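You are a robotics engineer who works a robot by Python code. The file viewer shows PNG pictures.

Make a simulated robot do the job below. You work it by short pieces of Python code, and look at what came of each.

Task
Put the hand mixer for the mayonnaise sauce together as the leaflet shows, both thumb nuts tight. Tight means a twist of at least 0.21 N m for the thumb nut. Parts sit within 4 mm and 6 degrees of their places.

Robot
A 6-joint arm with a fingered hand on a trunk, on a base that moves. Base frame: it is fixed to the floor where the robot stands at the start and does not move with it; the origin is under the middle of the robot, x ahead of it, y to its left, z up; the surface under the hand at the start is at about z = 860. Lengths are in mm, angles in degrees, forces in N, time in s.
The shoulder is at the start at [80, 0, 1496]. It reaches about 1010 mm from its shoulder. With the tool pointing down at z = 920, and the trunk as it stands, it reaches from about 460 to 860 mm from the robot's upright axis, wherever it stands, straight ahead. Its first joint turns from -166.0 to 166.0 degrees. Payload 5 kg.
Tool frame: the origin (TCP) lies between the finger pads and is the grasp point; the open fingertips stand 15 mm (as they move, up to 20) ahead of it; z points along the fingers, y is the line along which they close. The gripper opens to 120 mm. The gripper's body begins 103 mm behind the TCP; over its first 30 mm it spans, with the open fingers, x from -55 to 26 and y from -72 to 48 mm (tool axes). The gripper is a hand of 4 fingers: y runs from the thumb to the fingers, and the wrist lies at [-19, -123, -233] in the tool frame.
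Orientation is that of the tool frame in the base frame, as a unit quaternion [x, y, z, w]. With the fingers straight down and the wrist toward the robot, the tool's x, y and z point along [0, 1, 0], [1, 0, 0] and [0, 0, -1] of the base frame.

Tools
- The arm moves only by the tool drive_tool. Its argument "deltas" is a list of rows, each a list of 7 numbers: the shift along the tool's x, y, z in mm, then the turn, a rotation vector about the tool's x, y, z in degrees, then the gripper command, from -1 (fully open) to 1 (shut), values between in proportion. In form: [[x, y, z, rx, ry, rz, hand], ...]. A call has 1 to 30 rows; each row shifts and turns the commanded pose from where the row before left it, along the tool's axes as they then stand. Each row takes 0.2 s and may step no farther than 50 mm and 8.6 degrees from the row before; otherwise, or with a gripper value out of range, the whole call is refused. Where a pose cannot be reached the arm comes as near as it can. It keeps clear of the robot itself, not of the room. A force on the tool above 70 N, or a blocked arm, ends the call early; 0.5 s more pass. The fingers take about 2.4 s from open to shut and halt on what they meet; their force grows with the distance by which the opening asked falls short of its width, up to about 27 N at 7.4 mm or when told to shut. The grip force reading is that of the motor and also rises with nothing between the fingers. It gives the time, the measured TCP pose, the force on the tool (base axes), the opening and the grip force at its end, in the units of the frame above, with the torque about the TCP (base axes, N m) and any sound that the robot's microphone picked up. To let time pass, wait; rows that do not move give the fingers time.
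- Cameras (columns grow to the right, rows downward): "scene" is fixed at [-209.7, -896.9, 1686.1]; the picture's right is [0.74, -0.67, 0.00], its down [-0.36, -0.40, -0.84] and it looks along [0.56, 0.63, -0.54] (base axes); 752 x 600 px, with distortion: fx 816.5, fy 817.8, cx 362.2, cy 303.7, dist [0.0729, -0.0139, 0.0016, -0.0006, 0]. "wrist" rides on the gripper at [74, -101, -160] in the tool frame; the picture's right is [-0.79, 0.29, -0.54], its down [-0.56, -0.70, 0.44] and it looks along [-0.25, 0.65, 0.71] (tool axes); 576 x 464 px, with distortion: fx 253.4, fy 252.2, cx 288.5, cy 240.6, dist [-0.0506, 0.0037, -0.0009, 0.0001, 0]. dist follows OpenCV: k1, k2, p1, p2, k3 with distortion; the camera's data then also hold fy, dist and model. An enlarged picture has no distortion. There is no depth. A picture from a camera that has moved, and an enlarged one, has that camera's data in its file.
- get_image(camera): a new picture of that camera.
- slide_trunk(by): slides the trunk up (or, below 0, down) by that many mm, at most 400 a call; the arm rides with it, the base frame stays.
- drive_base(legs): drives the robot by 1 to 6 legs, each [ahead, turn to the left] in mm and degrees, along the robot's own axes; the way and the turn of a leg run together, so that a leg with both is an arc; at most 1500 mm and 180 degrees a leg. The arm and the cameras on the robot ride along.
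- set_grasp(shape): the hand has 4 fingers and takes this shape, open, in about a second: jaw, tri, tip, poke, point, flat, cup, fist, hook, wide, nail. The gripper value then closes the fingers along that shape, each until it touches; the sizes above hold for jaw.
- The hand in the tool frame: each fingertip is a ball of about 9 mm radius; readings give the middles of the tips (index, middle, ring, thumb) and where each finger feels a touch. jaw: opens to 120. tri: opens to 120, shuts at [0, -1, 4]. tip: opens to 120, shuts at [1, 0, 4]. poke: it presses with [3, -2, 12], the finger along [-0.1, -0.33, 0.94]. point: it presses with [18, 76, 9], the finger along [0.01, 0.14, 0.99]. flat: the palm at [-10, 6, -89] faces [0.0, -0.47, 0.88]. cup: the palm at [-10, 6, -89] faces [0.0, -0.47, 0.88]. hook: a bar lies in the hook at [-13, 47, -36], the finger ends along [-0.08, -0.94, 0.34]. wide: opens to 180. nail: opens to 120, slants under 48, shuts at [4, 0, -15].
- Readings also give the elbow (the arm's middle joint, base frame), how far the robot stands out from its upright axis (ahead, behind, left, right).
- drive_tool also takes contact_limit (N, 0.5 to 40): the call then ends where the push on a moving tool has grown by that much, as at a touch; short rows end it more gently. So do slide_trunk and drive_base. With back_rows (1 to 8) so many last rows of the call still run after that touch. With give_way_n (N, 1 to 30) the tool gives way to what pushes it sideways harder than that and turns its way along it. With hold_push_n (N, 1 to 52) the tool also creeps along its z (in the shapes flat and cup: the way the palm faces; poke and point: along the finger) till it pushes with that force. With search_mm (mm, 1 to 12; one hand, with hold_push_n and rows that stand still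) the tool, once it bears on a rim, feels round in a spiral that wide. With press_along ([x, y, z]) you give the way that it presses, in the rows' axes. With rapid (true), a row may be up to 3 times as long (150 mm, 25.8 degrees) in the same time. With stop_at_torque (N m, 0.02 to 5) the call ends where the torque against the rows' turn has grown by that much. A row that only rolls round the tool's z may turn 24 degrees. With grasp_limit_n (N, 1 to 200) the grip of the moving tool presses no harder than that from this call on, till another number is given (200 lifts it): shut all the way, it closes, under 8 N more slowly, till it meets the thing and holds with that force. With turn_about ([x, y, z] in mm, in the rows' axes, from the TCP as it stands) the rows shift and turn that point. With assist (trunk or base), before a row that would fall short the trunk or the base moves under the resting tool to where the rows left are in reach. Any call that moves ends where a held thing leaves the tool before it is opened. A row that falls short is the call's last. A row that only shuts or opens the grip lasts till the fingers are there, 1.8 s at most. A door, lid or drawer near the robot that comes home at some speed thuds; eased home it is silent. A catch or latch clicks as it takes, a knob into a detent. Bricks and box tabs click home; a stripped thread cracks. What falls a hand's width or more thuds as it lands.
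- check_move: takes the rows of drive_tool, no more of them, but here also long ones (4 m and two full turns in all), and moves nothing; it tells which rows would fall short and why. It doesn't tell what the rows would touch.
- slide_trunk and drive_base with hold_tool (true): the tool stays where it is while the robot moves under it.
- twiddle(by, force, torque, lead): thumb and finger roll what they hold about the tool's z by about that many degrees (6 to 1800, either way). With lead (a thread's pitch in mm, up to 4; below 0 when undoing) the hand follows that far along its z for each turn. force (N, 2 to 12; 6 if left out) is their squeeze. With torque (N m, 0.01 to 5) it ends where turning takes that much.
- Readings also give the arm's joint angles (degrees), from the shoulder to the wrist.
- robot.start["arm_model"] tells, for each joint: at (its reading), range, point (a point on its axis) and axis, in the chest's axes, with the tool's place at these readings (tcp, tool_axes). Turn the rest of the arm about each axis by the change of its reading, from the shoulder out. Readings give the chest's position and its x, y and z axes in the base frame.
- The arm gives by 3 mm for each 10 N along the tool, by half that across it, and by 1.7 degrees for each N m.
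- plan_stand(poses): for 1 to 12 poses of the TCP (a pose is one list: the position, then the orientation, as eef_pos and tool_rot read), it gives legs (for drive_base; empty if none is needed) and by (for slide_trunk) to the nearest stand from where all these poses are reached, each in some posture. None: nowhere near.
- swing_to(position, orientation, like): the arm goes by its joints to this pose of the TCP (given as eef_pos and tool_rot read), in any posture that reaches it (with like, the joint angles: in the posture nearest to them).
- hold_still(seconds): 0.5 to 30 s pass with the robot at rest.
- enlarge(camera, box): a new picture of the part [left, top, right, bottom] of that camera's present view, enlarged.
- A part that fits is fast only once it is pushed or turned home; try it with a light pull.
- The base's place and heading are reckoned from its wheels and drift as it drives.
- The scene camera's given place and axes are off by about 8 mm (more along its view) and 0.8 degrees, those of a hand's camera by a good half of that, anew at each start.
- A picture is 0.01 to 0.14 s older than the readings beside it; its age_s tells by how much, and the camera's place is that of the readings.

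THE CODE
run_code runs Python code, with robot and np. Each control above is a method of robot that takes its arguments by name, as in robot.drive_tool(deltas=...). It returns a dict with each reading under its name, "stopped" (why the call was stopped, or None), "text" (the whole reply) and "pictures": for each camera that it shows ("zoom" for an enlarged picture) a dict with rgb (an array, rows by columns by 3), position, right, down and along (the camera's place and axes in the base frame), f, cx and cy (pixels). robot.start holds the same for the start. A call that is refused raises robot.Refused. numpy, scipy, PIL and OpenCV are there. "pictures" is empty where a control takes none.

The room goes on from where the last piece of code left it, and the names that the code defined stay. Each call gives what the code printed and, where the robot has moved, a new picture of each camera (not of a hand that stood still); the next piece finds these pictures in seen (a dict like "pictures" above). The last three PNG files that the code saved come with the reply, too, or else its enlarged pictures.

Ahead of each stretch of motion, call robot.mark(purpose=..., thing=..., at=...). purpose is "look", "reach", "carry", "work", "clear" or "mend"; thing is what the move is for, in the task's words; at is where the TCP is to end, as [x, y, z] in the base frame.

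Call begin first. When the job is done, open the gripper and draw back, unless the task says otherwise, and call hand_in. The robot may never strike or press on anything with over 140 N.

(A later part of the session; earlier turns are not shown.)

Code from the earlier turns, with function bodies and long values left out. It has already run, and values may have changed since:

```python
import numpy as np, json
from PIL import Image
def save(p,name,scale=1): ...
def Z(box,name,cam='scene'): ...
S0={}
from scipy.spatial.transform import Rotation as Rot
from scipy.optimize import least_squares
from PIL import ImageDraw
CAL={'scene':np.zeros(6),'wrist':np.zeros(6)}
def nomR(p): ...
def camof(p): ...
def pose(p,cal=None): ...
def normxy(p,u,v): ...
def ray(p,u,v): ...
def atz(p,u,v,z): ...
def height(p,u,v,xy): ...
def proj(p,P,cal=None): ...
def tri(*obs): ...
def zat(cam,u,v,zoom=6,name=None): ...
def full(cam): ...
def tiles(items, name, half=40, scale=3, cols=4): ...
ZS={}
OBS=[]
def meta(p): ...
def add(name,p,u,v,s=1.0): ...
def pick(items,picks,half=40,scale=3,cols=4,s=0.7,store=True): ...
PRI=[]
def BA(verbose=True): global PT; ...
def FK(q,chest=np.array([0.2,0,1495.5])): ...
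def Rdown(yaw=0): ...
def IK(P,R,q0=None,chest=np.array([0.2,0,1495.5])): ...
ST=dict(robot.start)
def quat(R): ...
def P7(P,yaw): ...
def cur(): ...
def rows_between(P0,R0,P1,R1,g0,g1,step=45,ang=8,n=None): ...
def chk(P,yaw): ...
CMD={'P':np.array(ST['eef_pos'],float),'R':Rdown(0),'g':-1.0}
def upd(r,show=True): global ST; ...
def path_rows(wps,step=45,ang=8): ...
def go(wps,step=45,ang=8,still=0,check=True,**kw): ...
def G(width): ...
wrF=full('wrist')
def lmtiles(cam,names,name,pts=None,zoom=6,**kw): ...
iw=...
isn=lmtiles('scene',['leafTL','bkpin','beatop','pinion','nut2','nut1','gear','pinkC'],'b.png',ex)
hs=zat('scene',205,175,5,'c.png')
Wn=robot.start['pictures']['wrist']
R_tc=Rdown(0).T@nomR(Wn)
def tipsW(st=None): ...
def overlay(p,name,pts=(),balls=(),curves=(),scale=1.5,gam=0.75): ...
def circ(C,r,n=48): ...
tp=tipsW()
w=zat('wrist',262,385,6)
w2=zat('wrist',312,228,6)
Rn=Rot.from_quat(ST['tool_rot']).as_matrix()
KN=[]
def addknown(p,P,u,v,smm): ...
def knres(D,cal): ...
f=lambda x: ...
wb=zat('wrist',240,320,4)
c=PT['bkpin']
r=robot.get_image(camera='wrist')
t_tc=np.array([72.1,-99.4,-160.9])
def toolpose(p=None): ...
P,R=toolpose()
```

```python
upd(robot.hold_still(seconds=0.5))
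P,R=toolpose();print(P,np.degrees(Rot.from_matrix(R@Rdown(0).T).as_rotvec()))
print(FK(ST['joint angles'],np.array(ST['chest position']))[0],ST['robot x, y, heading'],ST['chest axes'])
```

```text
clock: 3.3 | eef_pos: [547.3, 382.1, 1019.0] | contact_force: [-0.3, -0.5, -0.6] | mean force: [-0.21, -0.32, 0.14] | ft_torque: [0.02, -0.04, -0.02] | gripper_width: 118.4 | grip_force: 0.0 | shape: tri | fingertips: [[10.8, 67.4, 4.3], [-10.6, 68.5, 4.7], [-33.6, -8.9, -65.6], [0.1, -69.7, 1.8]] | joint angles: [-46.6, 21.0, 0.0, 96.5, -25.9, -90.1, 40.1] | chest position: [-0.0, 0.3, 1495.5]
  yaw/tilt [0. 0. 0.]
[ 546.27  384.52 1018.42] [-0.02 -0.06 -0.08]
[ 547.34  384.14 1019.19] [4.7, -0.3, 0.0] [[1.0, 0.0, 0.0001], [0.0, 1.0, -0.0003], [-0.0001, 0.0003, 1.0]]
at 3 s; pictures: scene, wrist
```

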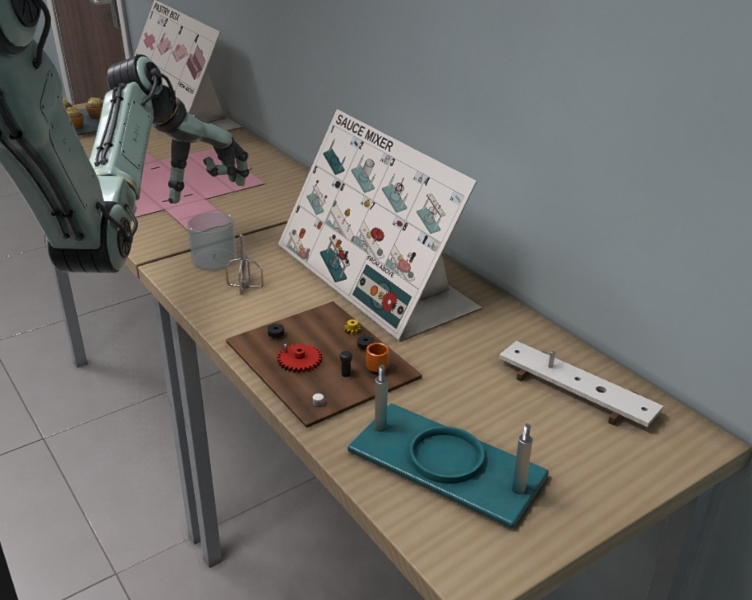

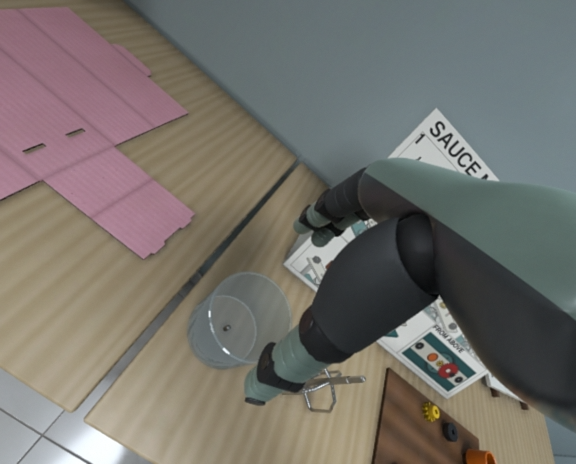

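```python
POSELOG=[]
def where(tag=''):
    p=full('wrist');R=nomR(p)@R_tc.T;Pc=np.array(p['position'])-R@np.array([73.2,-100.3,-160.5])
    Pf=FK(ST['joint angles'],np.array(ST['chest position']))[0]
    POSELOG.append((tag,CMD['P'].copy(),np.array(ST['eef_pos']),Pc,Pf,R))
    print(tag,'cmd',CMD['P'],'eef',ST['eef_pos'],'cam',Pc,'fk',Pf,'rot',np.degrees(Rot.from_matrix(R@CMD['R'].T).as_rotvec()))
    return Pc,R
where('above beaker')
robot.mark(purpose='reach',thing='beaker',at=[546,380,928])
go([((546.5,380.5,928),0)],step=32)
where('at beaker')
r=robot.drive_tool(deltas=[[0,0,0,0,0,0,1.0]],grasp_limit_n=12);upd(r);CMD['g']=1.0
where('gripped')
```

```text
above beaker cmd [ 548.  384. 1020.] eef [547.3, 382.1, 1019.0] cam [ 547.17  383.42 1018.83] fk [ 547.34  384.14 1019.19] rot [-0.02 -0.06 -0.08]
clock: 4.4 | eef_pos: [547.6, 379.9, 925.7] | contact_force: [0.4, 0.2, -0.2] | ft_torque: [0.03, -0.03, 0.0] | gripper_width: 118.4 | grip_force: 0.0 | shape: tri | fingertips: [[10.8, 67.4, 4.3], [-10.6, 68.5, 4.7], [-33.6, -8.9, -65.6], [0.1, -69.7, 1.8]] | joint angles: [-46.2, 17.3, 0.0, 86.1, -26.4, -77.4, 46.0] | joints allow a turn about the tool's z of: [90.0, -150.0] | chest position: [0.3, 0.3, 1495.5]
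  yaw/tilt [-0.08  0.08  0.  ]
at beaker cmd [546.5 380.5 928. ] eef [547.6, 379.9, 925.7] cam [546.62 380.5  927.12] fk [547.19 378.63 926.49] rot [-0.04  0.08 -0.05]
clock: 6.7 | eef_pos: [546.2, 378.1, 927.3] | contact_force: [-0.7, -0.3, 1.6] | mean force: [-0.03, 0.11, 0.13] | ft_torque: [-0.02, -0.01, -0.02] | gripper_width: 92.5 | grip_force: 12.0 | shape: tri | fingertips: [[12.1, 44.9, 4.7], [-11.0, 44.5, 5.8], [-32.6, -8.0, -66.5], [0.2, -66.0, 3.9]] | touch: [[10.9, 37.6, 5.0], [-8.7, 37.3, 5.8], -, [2.9, -50.4, -17.0]] | joint angles: [-46.3, 17.3, 0.0, 86.2, -26.5, -77.4, 46.0] | joints allow a turn about the tool's z of: [90.0, -150.0] | chest position: [-0.1, 0.0, 1495.5]
  yaw/tilt [0. 0. 0.]
gripped cmd [546.5 380.5 928. ] eef [546.2, 378.1, 927.3] cam [546.73 378.05 927.  ] fk [546.65 379.06 927.38] rot [-0.01 -0.05 -0.01]
at 7 s; pictures: scene, wrist
```

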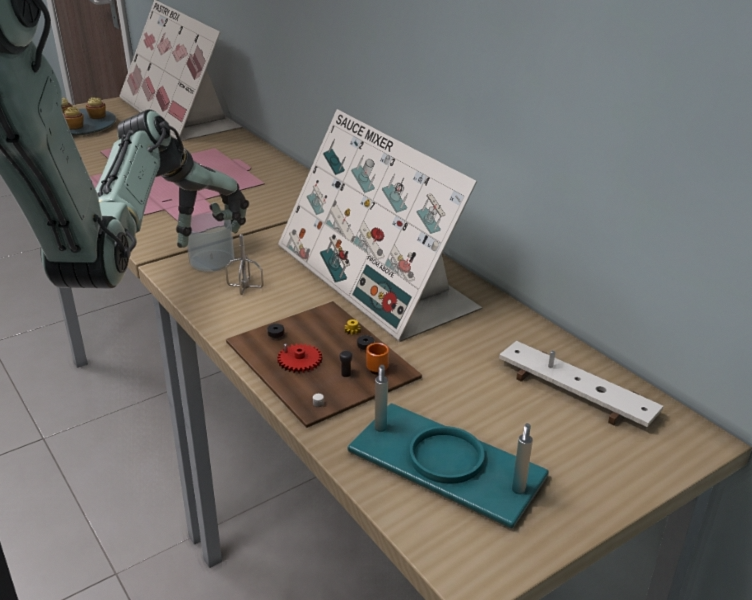

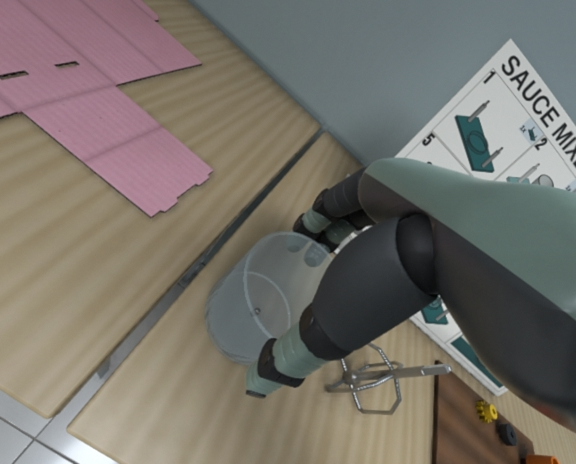

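```python
from scipy.ndimage import map_coordinates, gaussian_filter
def edgefit(p,curvefn,x0,search=6,iters=3,sig=1.0,mask=None,pol=0,verbose=False,ret=False):
    # curvefn(x)-> list of (N,3) 3D curves; snaps to image edges along the normals
    im=gaussian_filter(p['rgb'].astype(float),(sig,sig,0));x=np.array(x0,float);H,W=im.shape[:2]
    for it in range(iters):
        C=curvefn(x);E=[];N=[];K=[]
        for c in C:
            uv=proj(p,c);t=np.gradient(uv,axis=0);t/=np.linalg.norm(t,axis=1)[:,None];n=np.c_[t[:,1],-t[:,0]]
            s=np.arange(-search,search+.01,.25);pts=uv[:,None,:]+s[None,:,None]*n[:,None,:]
            v=np.stack([map_coordinates(im[...,k],[pts[...,1],pts[...,0]],order=1,mode='nearest') for k in range(3)],-1)
            g=np.gradient(v,axis=1);g=np.linalg.norm(g,axis=2) if pol==0 else pol*g.sum(2)
            j=g.argmax(1);ok=(j>0)&(j<len(s)-1)&(uv[:,0]>3)&(uv[:,0]<W-3)&(uv[:,1]>3)&(uv[:,1]<H-3)
            E.append(uv+s[j][:,None]*n);N.append(n);K.append(ok)
        E=np.vstack(E);N=np.vstack(N);K=np.concatenate(K)
        s=least_squares(lambda y:(((proj(p,np.vstack(curvefn(y)))-E)*N).sum(1))[K],x,loss='cauchy',f_scale=.7);x=s.x;search=max(2.5,search*.6)
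    if verbose: print('fit',x,'inl',(abs(s.fun)<1).mean().round(2),'n',K.sum())
    return x
def arc(C,r,a0,a1,n=40):
    th=np.radians(np.linspace(a0,a1,n));return np.array(C,float)+r*np.c_[np.cos(th),np.sin(th),0*th]
b=zat('scene',213,238,6);overlay(b,'a.png',curves=[circ([540,380,860],44),circ([540,380,946],44)])
ringp=zat('scene',448,453,6);overlay(ringp,'b.png')
S0['bz']=zat('scene',515,490,6);overlay(S0['bz'],'c.png')
```

```text
at 7 s; pictures: a.png, b.png, c.png
```

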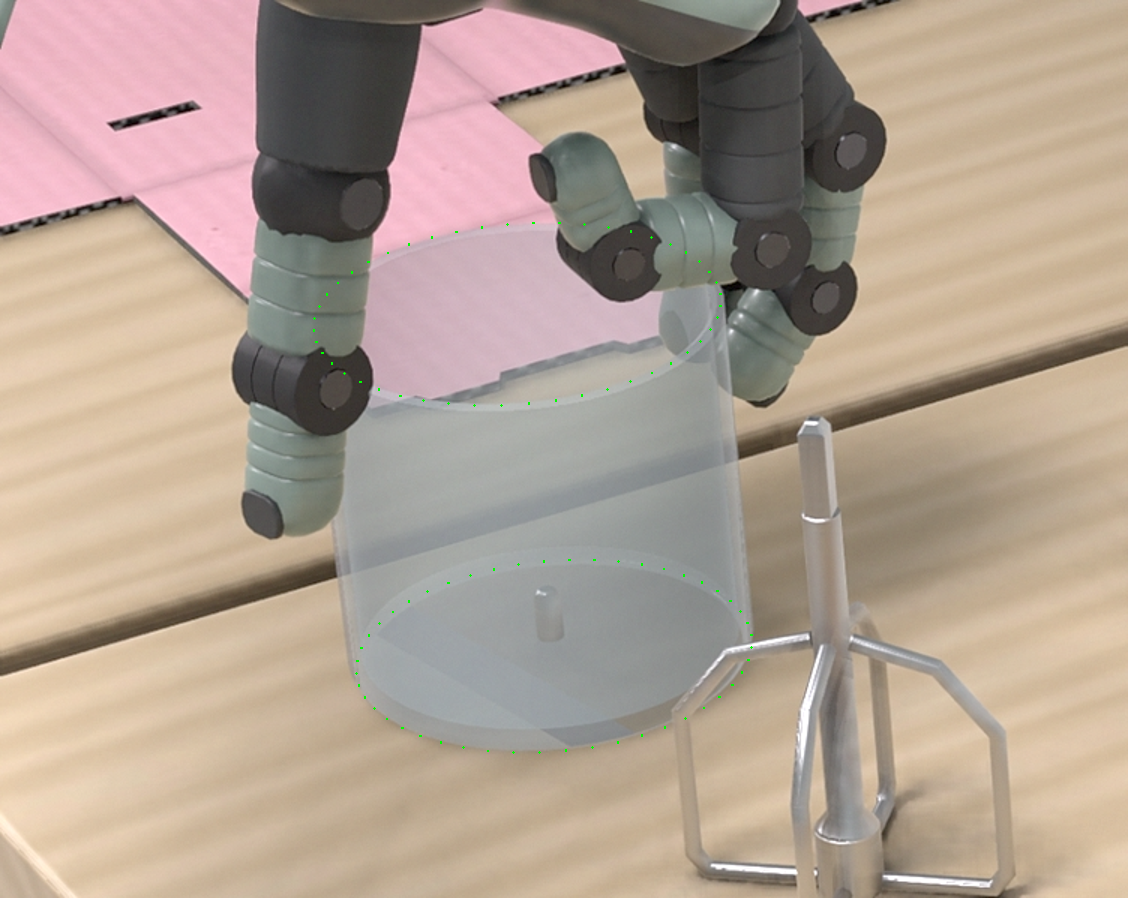

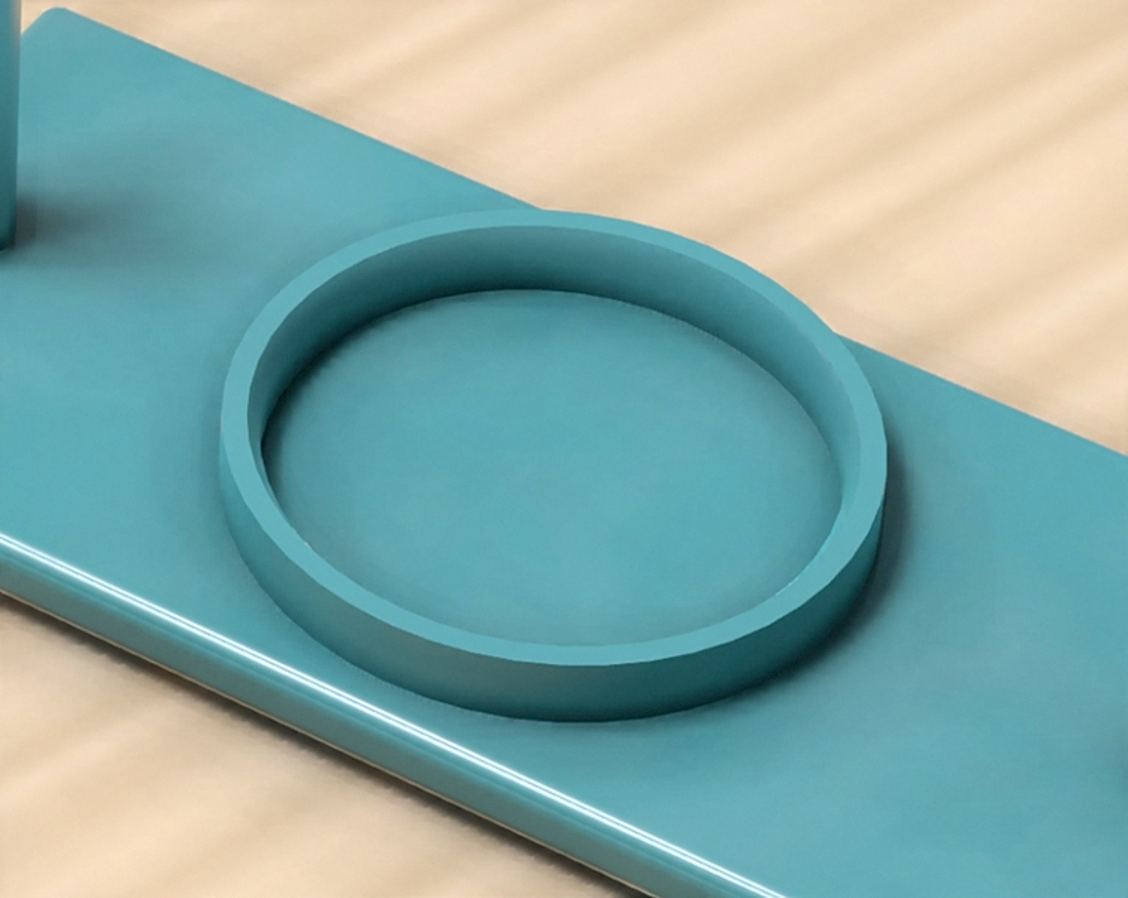

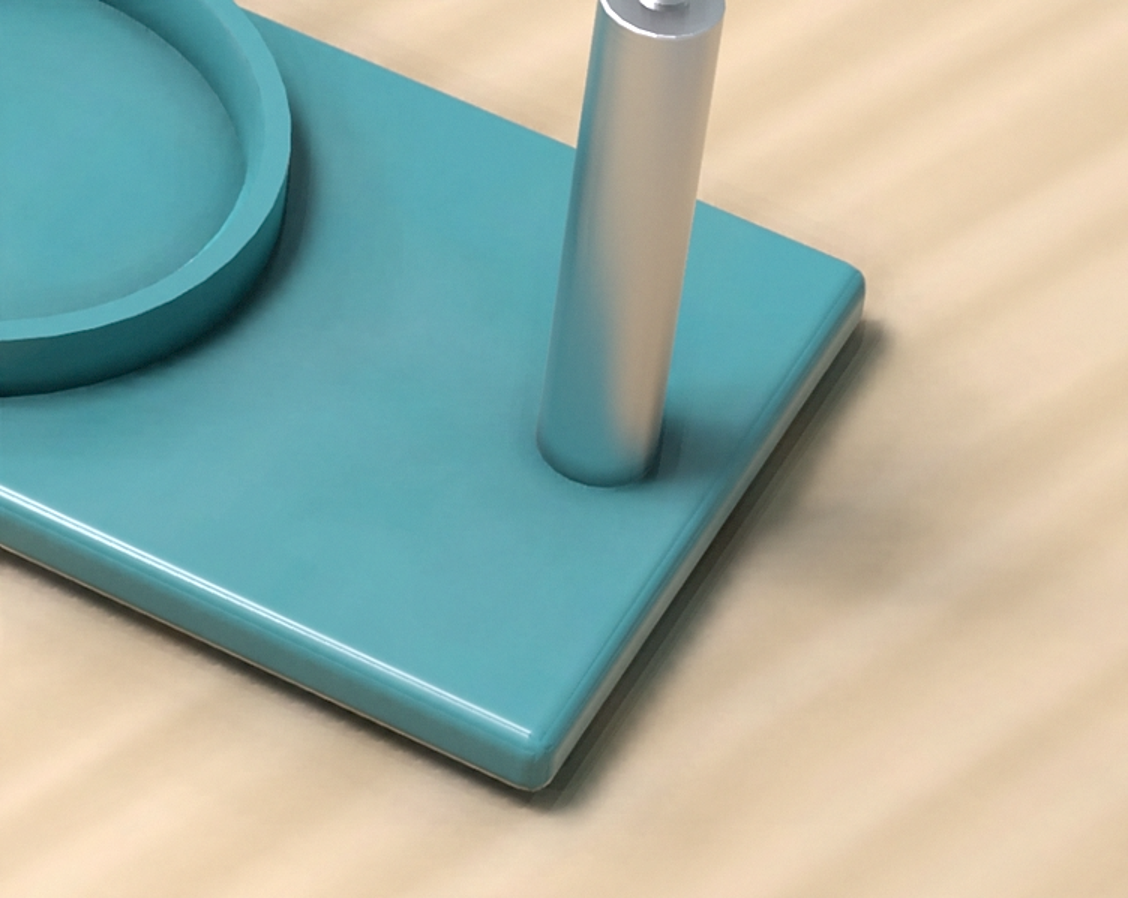

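```python
def fitcirc(p,pts,z,scale=1.5):
    Q=np.array([atz(p,(u+.5)/scale-.5,(v+.5)/scale-.5,z) for u,v in pts])
    s=least_squares(lambda x:np.hypot(Q[:,0]-x[0],Q[:,1]-x[1])-x[2],[*Q[:,:2].mean(0),10]);return s.x,np.abs(s.fun).max().round(2)
for z in(882,885,888): print(z,fitcirc(ringp,[(220,420),(540,209),(887,470),(560,665),(300,278),(760,275),(820,593),(330,590)],z),fitcirc(ringp,[(246,415),(540,226),(861,460),(560,645)],z))
for z in(872,874): print(z,fitcirc(ringp,[(262,445),(530,289),(842,495),(350,327),(740,350)],z),fitcirc(ringp,[(570,721),(400,686),(780,672),(240,550)],z))
robot.mark(purpose='carry',thing='beaker',at=[470,-338,942])
go([((546,381,1010),0),((543,365,1058),0),((535,320,1078),0),((480,-290,1078),0),((472,-330,1055),0),((470,-338,985),0)],step=46)
where('over ring')
```

```text
882 (array([ 467.79, -333.3 ,   52.32]), np.float64(0.41)) (array([ 467.9 , -333.03,   48.32]), np.float64(0.16))
885 (array([ 465.26, -335.41,   52.12]), np.float64(0.41)) (array([ 465.38, -335.13,   48.14]), np.float64(0.16))
888 (array([ 462.74, -337.51,   51.92]), np.float64(0.41)) (array([ 462.85, -337.24,   47.96]), np.float64(0.16))
872 (array([ 466.54, -334.29,   46.2 ]), np.float64(0.58)) (array([ 466.76, -334.4 ,   52.39]), np.float64(0.07))
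874 (array([ 464.88, -335.68,   46.08]), np.float64(0.58)) (array([ 465.1 , -335.79,   52.26]), np.float64(0.07))
clock: 12.0 | eef_pos: [473.2, -339.3, 984.6] | contact_force: [0.0, -0.3, -1.6] | ft_torque: [0.01, -0.01, 0.0] | gripper_width: 88.4 | grip_force: 12.1 | shape: tri | fingertips: [[11.0, 43.1, 4.7], [-11.2, 41.1, 5.4], [-33.2, -5.0, -76.8], [-0.3, -62.4, 4.3]] | touch: [[9.8, 37.2, 5.6], [-9.8, 35.9, 4.5], -, [2.1, -49.5, -18.4]] | joint angles: [53.2, 12.3, 0.0, 103.1, 28.8, -91.1, -46.3] | joints allow a turn about the tool's z of: [130.0, -50.0] | chest position: [0.3, -0.5, 1495.5]
  yaw/tilt [0. 0. 0.]
over ring cmd [ 470. -338.  985.] eef [473.2, -339.3, 984.6] cam [ 472.24 -339.37  983.82] fk [ 471.18 -339.59  983.85] rot [ 0.1  -0.03 -0.03]
at 12 s; pictures: scene, wrist
```

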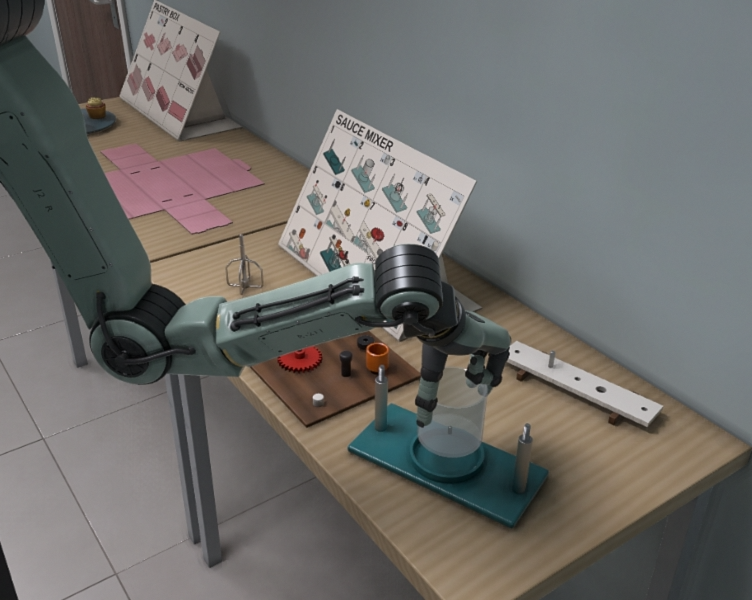

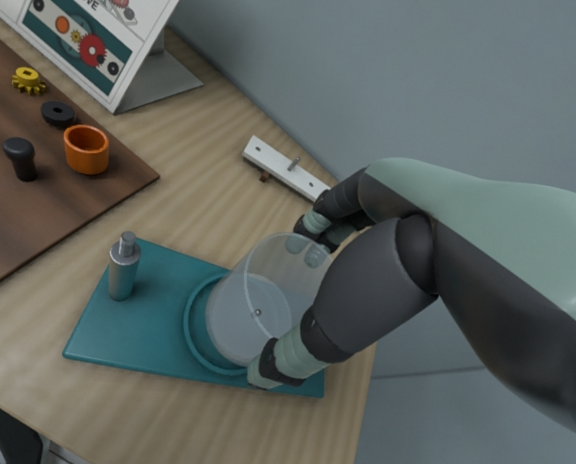

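```python
src_ba=None
def BA(verbose=True,vs=(.8,.8,.8,.06,.06,.06)):
    global PT,VC
    names=sorted({o[0] for o in OBS if sum(1 for q in OBS if q[0]==o[0])>=2})
    init=[tri(*[(o[1],o[2],o[3]) for o in OBS if o[0]==n])[0] for n in names]
    obs=[o for o in OBS if o[0] in names]
    views=sorted({vkey(o[1]) for o in obs if camof(o[1])=='wrist'})
    I=np.array([names.index(o[0]) for o in obs]);isw=np.array([camof(o[1])=='wrist' for o in obs])
    O=np.array([o[1]['position'] for o in obs],float);RR=np.array([nomR(o[1]) for o in obs]);XY=np.array([normxy(o[1],o[2],o[3]) for o in obs]);Wt=np.array([o[1]['f']/o[4] for o in obs])
    VI=np.array([views.index(vkey(o[1])) if camof(o[1])=='wrist' else len(views) for o in obs]);nv=len(views)
    def res(x):
        cal={'scene':x[:6],'wrist':x[6:12]};V=np.vstack([x[12:12+6*nv].reshape(-1,6),np.zeros(6)]);P=x[12+6*nv:].reshape(-1,3)
        C=np.where(isw[:,None],x[6:12],x[:6])+V[VI]
        q=np.einsum('ni,nij->nj',P[I]-O,RR)-C[:,:3];q=np.einsum('ni,nij->nj',q,Rot.from_rotvec(np.radians(C[:,3:])).as_matrix())
        r=list(((q[:,:2]/q[:,2:]-XY)*Wt[:,None]).ravel())
        r+=list(x[:6]/[6,6,10,.6,.6,.6])+list(x[6:12]/[3.5,3.5,6,.35,.35,.35])+list((V[:-1]/vs).ravel())
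        D=dict(zip(names,P))
        for f in PRI: r+=list(np.atleast_1d(f(D,cal)))
        return np.array(r)
    s=least_squares(res,np.r_[CAL['scene'],CAL['wrist'],np.ravel([VC.get(v,np.zeros(6)) for v in views]),np.ravel(init)],loss='soft_l1',f_scale=2,x_scale='jac')
    CAL['scene']=s.x[:6].copy();CAL['wrist']=s.x[6:12].copy();PT=dict(zip(names,s.x[12+6*nv:].reshape(-1,3)));VC=dict(zip(views,s.x[12:12+6*nv].reshape(-1,6)))
    sd=np.sqrt(np.diag(np.linalg.inv(s.jac.T@s.jac)))
    print('scene',CAL['scene'],sd[:6]);print('wrist',CAL['wrist'],sd[6:12])
    for v in views: print(v,VC[v])
    if verbose:
        rr=s.fun[:2*len(obs)].reshape(-1,2)
        for j,n in enumerate(names): print(n,PT[n],[round(float(np.linalg.norm(rr[i])),1) for i,o in enumerate(obs) if o[0]==n])
VC={}
def vkey(p): return tuple(float(x) for x in np.round(p['position'],1))
def pose(p,cal=None):
    cam=camof(p);c=(cal or CAL)[cam]; R=nomR(p)
    if cam=='wrist' and cal is None: c=c+VC.get(vkey(p),0)
    return np.array(p['position'])+R@c[:3], R@Rot.from_rotvec(np.radians(c[3:])).as_matrix()
ex=dict(stand=atz(ZS['stand'],377,290,862),k2=atz(S0['br'],126,124,882),stud1=atz(S0['pin'],515,445,986),knob=atz(S0['pin'],218,338,915),axle=atz(S0['br'],270,166,912))
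iw=lmtiles('wrist',['leafBR','stand','pinion','nut2','h1','hc','k1','k2','stud1','axle','knob'],'a.png',ex)
isn=lmtiles('scene',['stud1','knob'],'b.png',ex)
wb=zat('wrist',245,305,3.5);overlay(wb,'c.png')
```

```text
at 12 s; pictures: a.png, b.png, c.png
```

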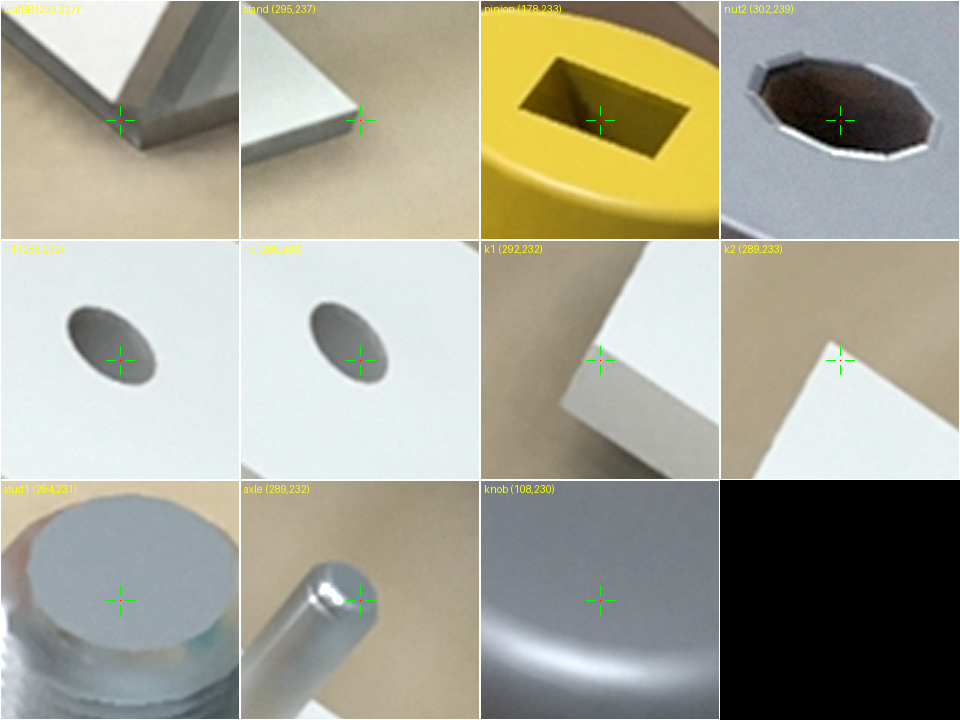

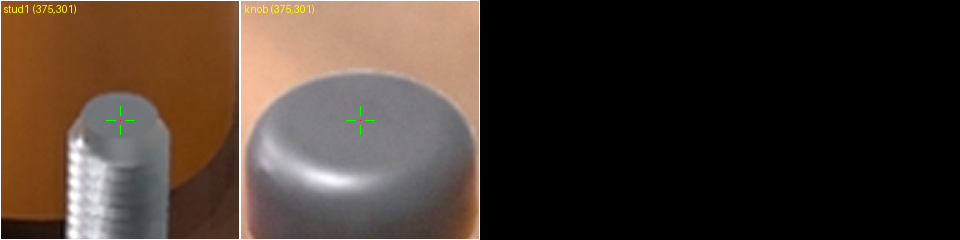

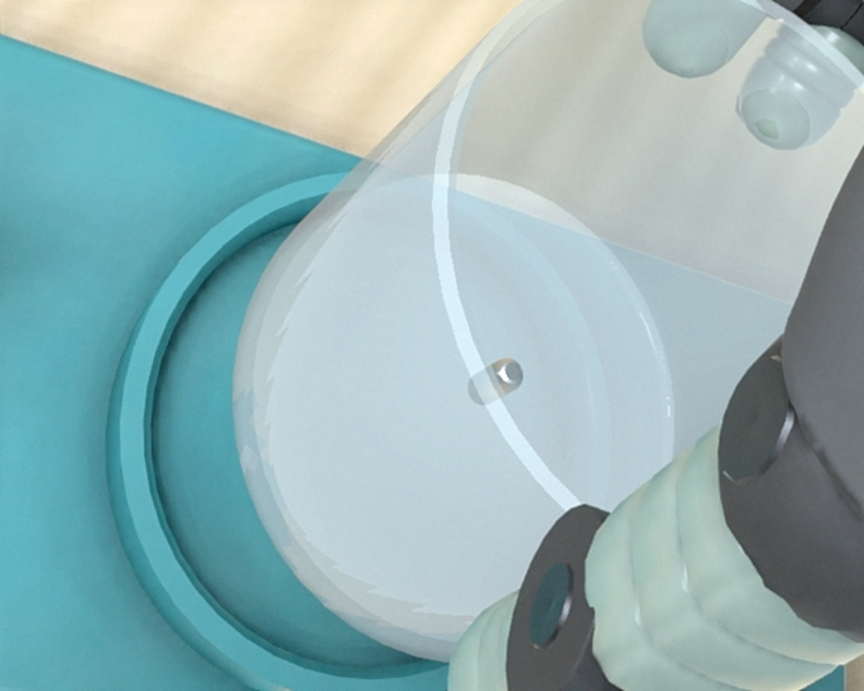

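```python
pick(iw,dict(leafBR=(115,107),stand=(358,108),pinion=(605,108),nut2=(846,108),h1=(112,345),hc=(349,342),k1=(596,343),k2=(830,341),stud1=(129,572),axle=(349,582)))
pick(isn,dict(stud1=(121,117)))
add('axle',S0['br'],270,167,1.0)
BA()
bs=zat('scene',450,430,5);overlay(bs,'a.png')
for z in(882,884,886): print(z,fitcirc(ringp,[(220,420),(540,209),(887,470),(560,665),(300,278),(760,275),(820,593),(330,590)],z),fitcirc(wb,[(121,430),(152,300),(220,218),(320,177),(135,530),(190,630),(255,685)],z))
```

```text
scene [ 4.77  0.96 11.23 -0.21  0.13 -0.22] [2.71 2.42 2.32 0.1  0.1  0.11]
wrist [-2.4   4.4   2.63 -0.07 -0.27  0.1 ] [0.71 0.72 0.88 0.12 0.11 0.08]
(371.9, -266.4, 1144.4) [ 0.13  0.22 -0.3  -0.03 -0.01  0.02]
(446.4, 457.3, 1179.1) [ 0.13 -0.08 -0.13  0.01 -0.   -0.05]
(576.0, 304.4, 1317.3) [-0.34  0.01  0.43  0.02  0.    0.02]
axle [ 739.12 -307.51  911.5 ] [0.3, 0.7]
beatop [532.24 253.19 972.73] [0.5, 0.4, 0.5]
bkpin [545.54 379.97 877.56] [1.1, 0.4, 0.3]
h1 [ 731.1  -246.32  881.95] [0.3, 0.6, 0.1]
h2 [ 758.32 -465.08  881.98] [0.1, 0.2]
hc [ 744.54 -355.53  881.96] [0.9, 0.5, 0.4]
hf [ 749.89 -395.42  882.09] [0.9, 0.6]
k1 [ 703.14 -231.7   881.78] [1.0, 1.2, 0.5]
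k2 [ 755.07 -225.23  881.56] [0.3, 0.2]
k3 [ 786.22 -479.54  881.95] [0.1, 0.1]
k4 [ 735.25 -485.81  881.93] [0.2, 0.2]
leafBL [676.59 341.51 865.79] [0.7, 0.6, 0.8]
leafBR [623.05 -75.31 865.74] [1.1, 0.6, 0.5, 1.0]
leafTL [ 825.85  322.43 1125.59] [0.5, 0.4, 0.4]
leafTR [ 772.3   -94.14 1125.62] [0.2, 0.2]
nut2 [563.57 -56.32 883.54] [0.0, 0.7, 0.4]
pinion [579.57  -4.99 886.56] [0.1, 0.3, 0.3]
pinkA [841.41 613.66 861.94] [0.3, 0.3, 0.1]
stand [814.01 -99.66 862.74] [0.2, 0.2]
stud1 [ 438.34 -228.09  987.25] [0.0, 0.0]
882 (array([ 468.92, -332.04,   52.22]), np.float64(0.43)) (array([ 466.94, -337.06,   53.92]), np.float64(0.62))
884 (array([ 467.24, -333.45,   52.09]), np.float64(0.43)) (array([ 466.19, -336.52,   53.5 ]), np.float64(0.61))
886 (array([ 465.56, -334.86,   51.96]), np.float64(0.43)) (array([ 465.43, -335.98,   53.08]), np.float64(0.61))
at 12 s; pictures: a.png
```

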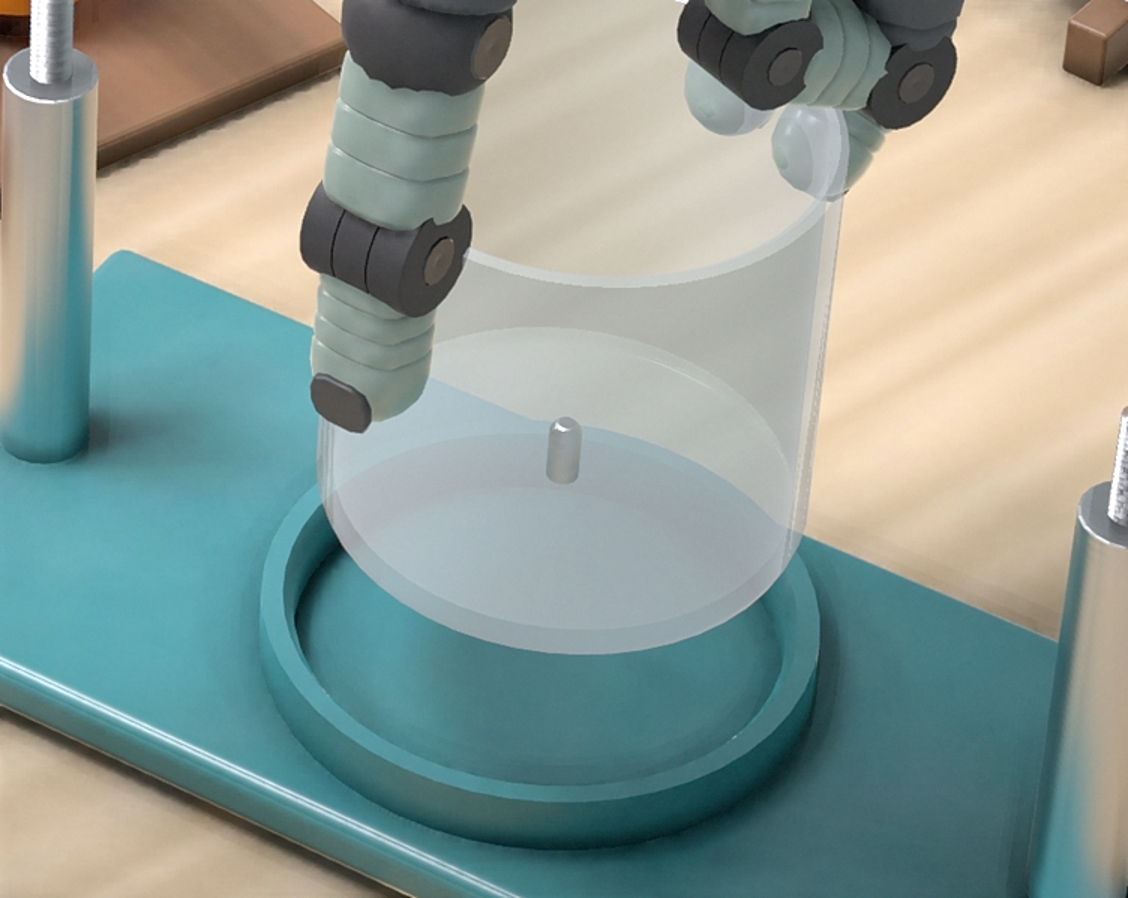

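```python
P,e=tri((bs,f(565),f(422)),(wb,f(512),f(372)));print(P,e)
for z in(P[2]-17.5,): print(fitcirc(bs,[(575,654),(400,604),(345,548),(740,612),(790,560)],z),fitcirc(wb,[(234,400),(262,530),(330,615),(420,657),(255,290),(674,420),(640,290)],z))
print('rim',fitcirc(bs,[(600,287),(480,258),(750,260),(830,200),(847,150)],P[2]+68.5),fitcirc(wb,[(434,200),(450,330),(500,440),(560,505),(448,110),(490,30)],P[2]+68.5))
```

```text
[ 463.93 -338.82  934.46] [0.12, 0.12]
(array([ 465.4 , -337.76,   44.2 ]), np.float64(0.35)) (array([ 464.68, -339.63,   44.74]), np.float64(0.44))
rim (array([ 464.81, -339.71,   43.67]), np.float64(0.57)) (array([ 464.52, -337.92,   44.63]), np.float64(0.38))
at 12 s; pictures: none, as the robot has not moved
```

```python
robot.mark(purpose='carry',thing='beaker',at=[471.2,-334.5,941])
go([((471.2,-334.5,960),0)],step=25)
go([((471.2,-334.5,938),0)],step=4,contact_limit=4)
where('set')
bs=zat('scene',450,435,5);overlay(bs,'a.png',curves=[circ([465.5,-335,874],44),circ([465.5,-335,960],44)],pts=[[465.5,-335,891.5]])
```

```text
clock: 12.9 | eef_pos: [472.3, -335.3, 958.4] | contact_force: [0.1, -0.2, -1.0] | ft_torque: [0.01, 0.01, -0.01] | gripper_width: 88.5 | grip_force: 12.6 | shape: tri | fingertips: [[11.0, 43.1, 4.7], [-11.2, 41.1, 5.4], [-33.2, -5.0, -76.8], [-0.3, -62.4, 4.3]] | touch: [[10.5, 36.8, 5.0], [-9.7, 35.8, 5.1], -, [1.6, -50.1, -18.0]] | joint angles: [52.8, 10.9, 0.0, 100.6, 28.7, -87.3, -47.9] | joints allow a turn about the tool's z of: [130.0, -60.0] | chest position: [0.3, -0.3, 1495.5]
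  yaw/tilt [0. 0. 0.]
clock: 14.8 | eef_pos: [472.6, -336.0, 941.5] | contact_force: [1.0, 0.0, 0.6] | ft_torque: [0.03, -0.13, -0.03] | gripper_width: 87.9 | grip_force: 11.9 | shape: tri | fingertips: [[11.0, 43.1, 4.7], [-11.2, 41.1, 5.4], [-33.2, -5.0, -76.8], [-0.3, -62.4, 4.3]] | touch: [[10.8, 37.7, 4.5], [-10.2, 37.2, 4.9], -, [1.8, -50.9, -18.0]] | joint angles: [52.9, 10.3, 0.0, 98.5, 28.9, -85.0, -49.3] | joints allow a turn about the tool's z of: [140.0, -70.0] | chest position: [-0.1, -0.2, 1495.4] | stopped in row 6: the force on the tool changed by as much as was asked; the commanded pose now lies on the row's line, as far along as the tool got
  yaw/tilt [-0.08 -0.08  0.  ]
STOPPED stopped in row 6: the force on the tool changed by as much as was asked; the commanded pose now lies on the row's line, as far along as the tool got
set cmd [ 472.6 -336.   941.5] eef [472.6, -336.0, 941.5] cam [ 472.52 -334.82  941.94] fk [ 471.64 -335.74  942.13] rot [-0.03 -0.23 -0.02]
at 15 s; pictures: scene, wrist, a.png
```

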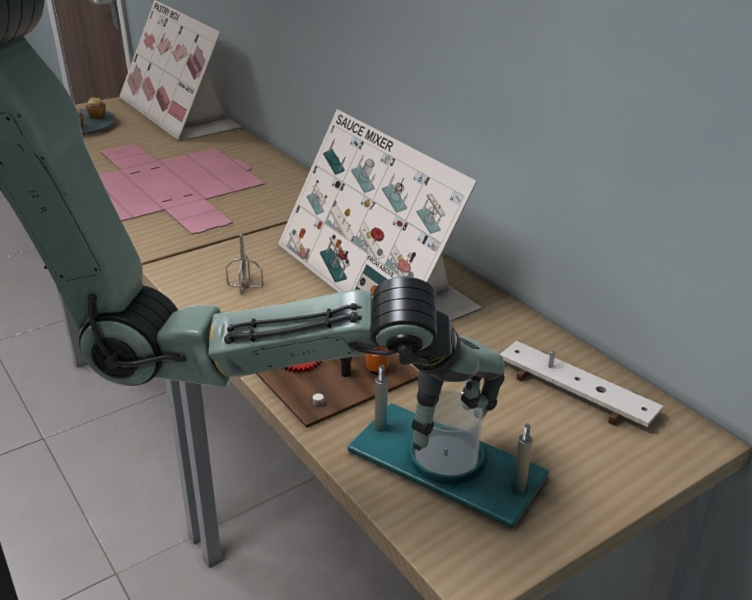

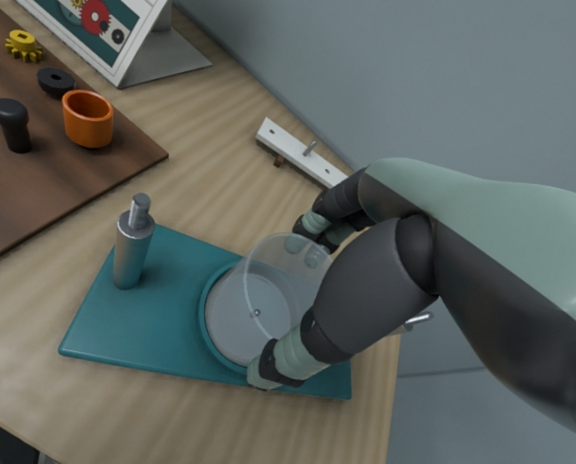

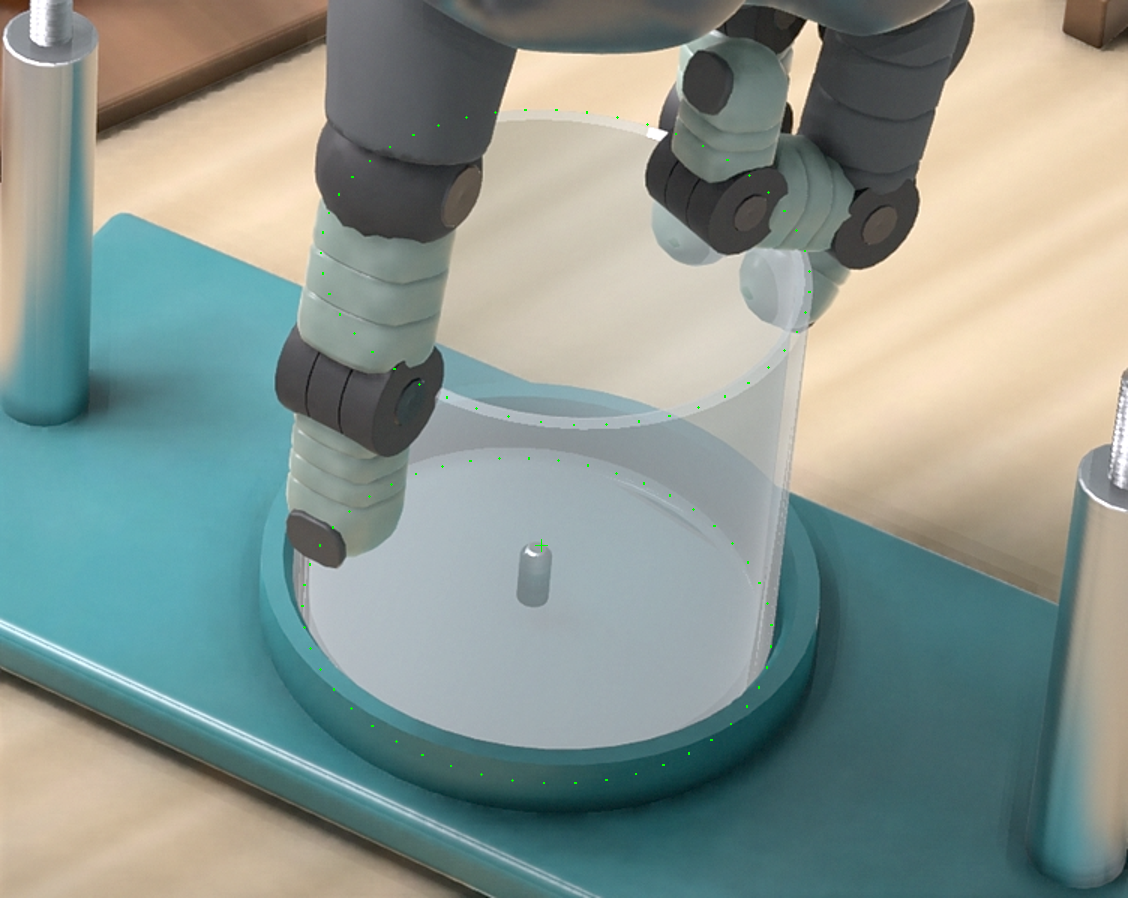

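```python
CMD['P']=np.array([471.2,-334.5,941.8])
def go(wps,step=45,ang=8,still=0,check=True,**kw):
    P0=CMD['P'].copy()
    rows,P,R,g=path_rows(wps,step,ang); rows+=[[0,0,0,0,0,0,float(g)]]*still
    if check:
        t=robot.check_move(deltas=rows)['text']
        if not t.startswith('every row'): print('NOT MOVED',t); raise RuntimeError('reach')
    r=robot.drive_tool(deltas=rows,**kw);upd(r)
    CMD.update(P=P,R=R,g=g)
    if r['stopped']:
        d=P-P0;L=np.linalg.norm(d);E=np.array(r['eef_pos'],float)
        CMD['P']=P0+d*np.dot(E-P0,d)/L**2 if len(wps)==1 and L>0 else E
    return r
ex=dict(stud2=atz(S0['base'],634,234,987))
iw=lmtiles('wrist',['leafBR','stand','pinion','nut2','h1','hc','k1','k2','stud1','axle','stud2','hf'],'a.png',ex)
isn=lmtiles('scene',['stud2'],'b.png',ex)
robot.mark(purpose='clear',thing='beaker',at=[471,-334,1030])
r=robot.drive_tool(deltas=[[0,0,0,0,0,0,-1.0]]);upd(r);CMD['g']=-1.0
go([((471.2,-334.5,990),0),((473,-322,1030),0)],step=30)
robot.mark(purpose='reach',thing='beater',at=[532,253,964])
upd(robot.set_grasp(shape='tip'))
go([((480,-280,1050),2,G(110)),((528,225,1045),40,G(45)),((532.2,253.2,1010),42,G(40))])
where('above beater')
```

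```text
clock: 16.3 | eef_pos: [472.4, -336.1, 941.6] | contact_force: [0.4, -0.3, -0.1] | mean force: [0.1, -0.07, -0.01] | ft_torque: [0.02, 0.03, 0.0] | gripper_width: 116.6 | grip_force: 0.0 | shape: tri | fingertips: [[11.3, 67.4, 4.5], [-11.0, 69.0, 4.6], [-33.5, -9.1, -65.9], [-0.1, -69.2, 2.0]] | joint angles: [52.8, 10.4, 0.0, 98.5, 28.8, -85.1, -49.2] | joints allow a turn about the tool's z of: [140.0, -70.0] | chest position: [-0.0, -0.2, 1495.5]
  yaw/tilt [0. 0. 0.]
clock: 17.6 | eef_pos: [473.4, -324.0, 1031.7] | contact_force: [0.4, -0.1, -0.3] | ft_torque: [0.0, 0.0, 0.03] | gripper_width: 112.9 | grip_force: 0.1 | shape: tri | fingertips: [[11.3, 67.4, 4.5], [-11.0, 69.0, 4.6], [-33.5, -9.1, -65.9], [-0.1, -69.2, 2.0]] | joint angles: [51.7, 13.4, 0.0, 110.2, 28.4, -97.5, -41.3] | joints allow a turn about the tool's z of: [110.0, -40.0] | chest position: [0.2, -0.3, 1495.5]
  yaw/tilt [-0.16  0.    0.  ]
clock: 18.5 | eef_pos: [473.4, -323.7, 1031.9] | contact_force: [-0.6, -0.2, 0.8] | ft_torque: [0.0, -0.01, 0.01] | gripper_width: 107.9 | grip_force: 0.1 | shape: tip | fingertips: [[-0.4, 68.9, 3.1], [-11.8, -2.7, -50.5], [-33.5, -9.1, -65.9], [-0.1, -69.2, 2.0]] | joint angles: [51.7, 13.4, 0.0, 110.2, 28.5, -97.6, -41.2] | chest position: [0.1, -0.2, 1495.5]
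  yaw/tilt [0. 0. 0.]
clock: 22.4 | eef_pos: [531.5, 253.3, 1011.7] | contact_force: [-0.3, 0.3, -0.4] | ft_torque: [0.03, 0.0, -0.01] | gripper_width: 42.1 | grip_force: 0.0 | shape: tip | fingertips: [[0.6, 28.9, 3.9], [-10.7, -4.2, -55.3], [-33.0, -7.9, -65.2], [0.1, -30.5, 3.9]] | joint angles: [-22.7, 8.1, 0.0, 113.6, 11.6, -86.6, -16.3] | joints allow a turn about the tool's z of: [90.0, -70.0] | chest position: [0.1, 0.0, 1495.5]
  yaw/tilt [ 0.    0.17 42.1 ]
above beater cmd [ 532.2  253.2 1010. ] eef [531.5, 253.3, 1011.7] cam [ 531.32  251.5  1011.06] fk [ 531.    253.08 1010.48] rot [ 0.07  0.26 -0.14]
at 22 s; pictures: scene, wrist, a.png, b.png
```

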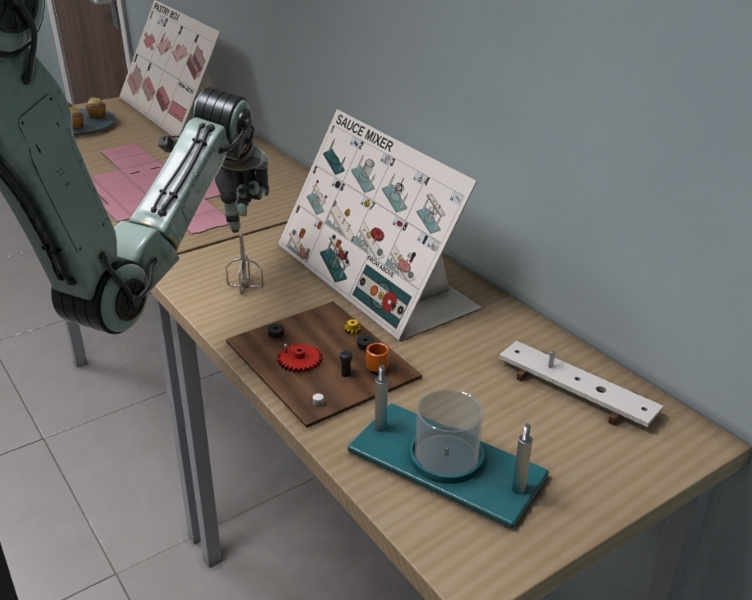

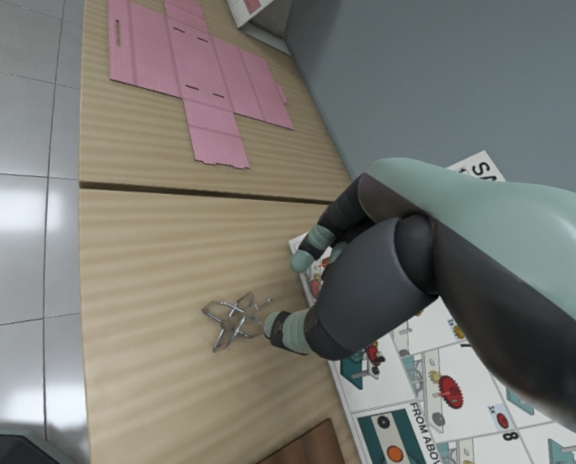

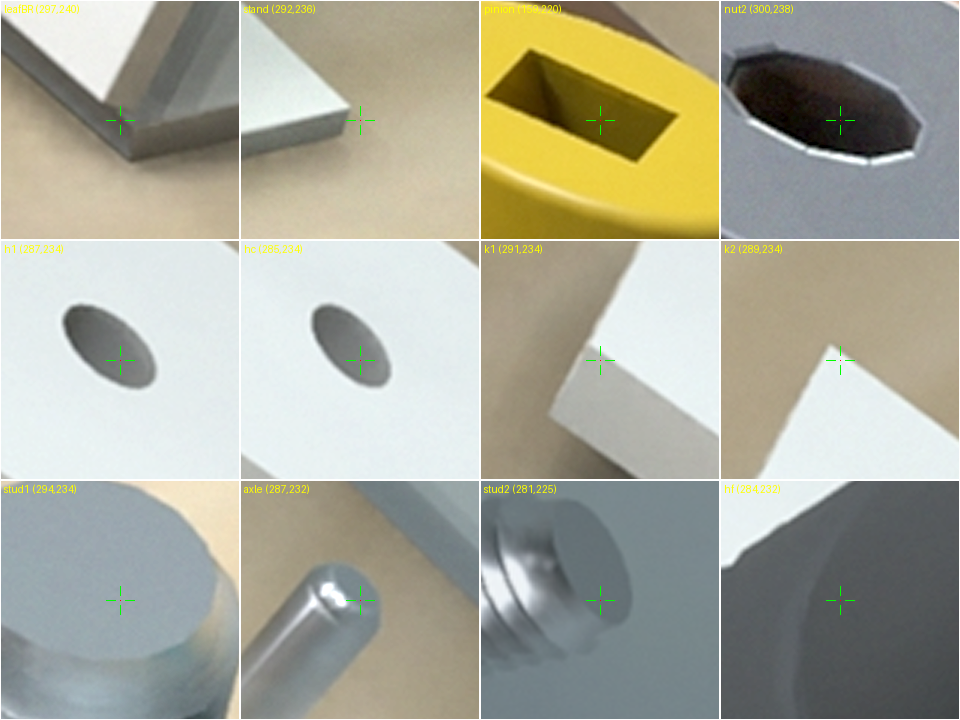

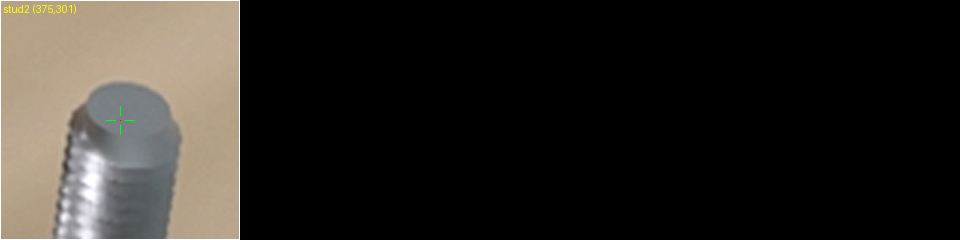

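```python
pick(iw,dict(leafBR=(103,104),stand=(348,108),pinion=(582,106),nut2=(825,106),h1=(110,346),hc=(351,346),k1=(588,343),k2=(830,345),stud1=(101,569),axle=(352,583),stud2=(592,563)))
pick(isn,dict(stud2=(128,110)))
ex=dict(pinkC=atz(*[o for o in OBS if o[0]=='pinkC'][0][1:4],862),pinkB=atz(*[o for o in OBS if o[0]=='pinkB'][0][1:4],862))
iw=lmtiles('wrist',['leafBL','leafTL','pinkA','pinkC','beatop','pinkB'],'a.png',ex)
Pc,Rc=toolpose();Pc=np.array([531.4,252.8,1010.8])
tp=Pc+np.array(ST['fingertips'])@Rc.T
w2=zat('wrist',280,300,4);overlay(w2,'b.png',balls=[(tp[0],9),(tp[3],9)],pts=[PT['beatop']])
hs=zat('scene',240,235,6);overlay(hs,'c.png',balls=[(tp[0],9),(tp[3],9)],pts=[PT['beatop']])
```

```text
outside pinkB
at 22 s; pictures: a.png, b.png, c.png
```

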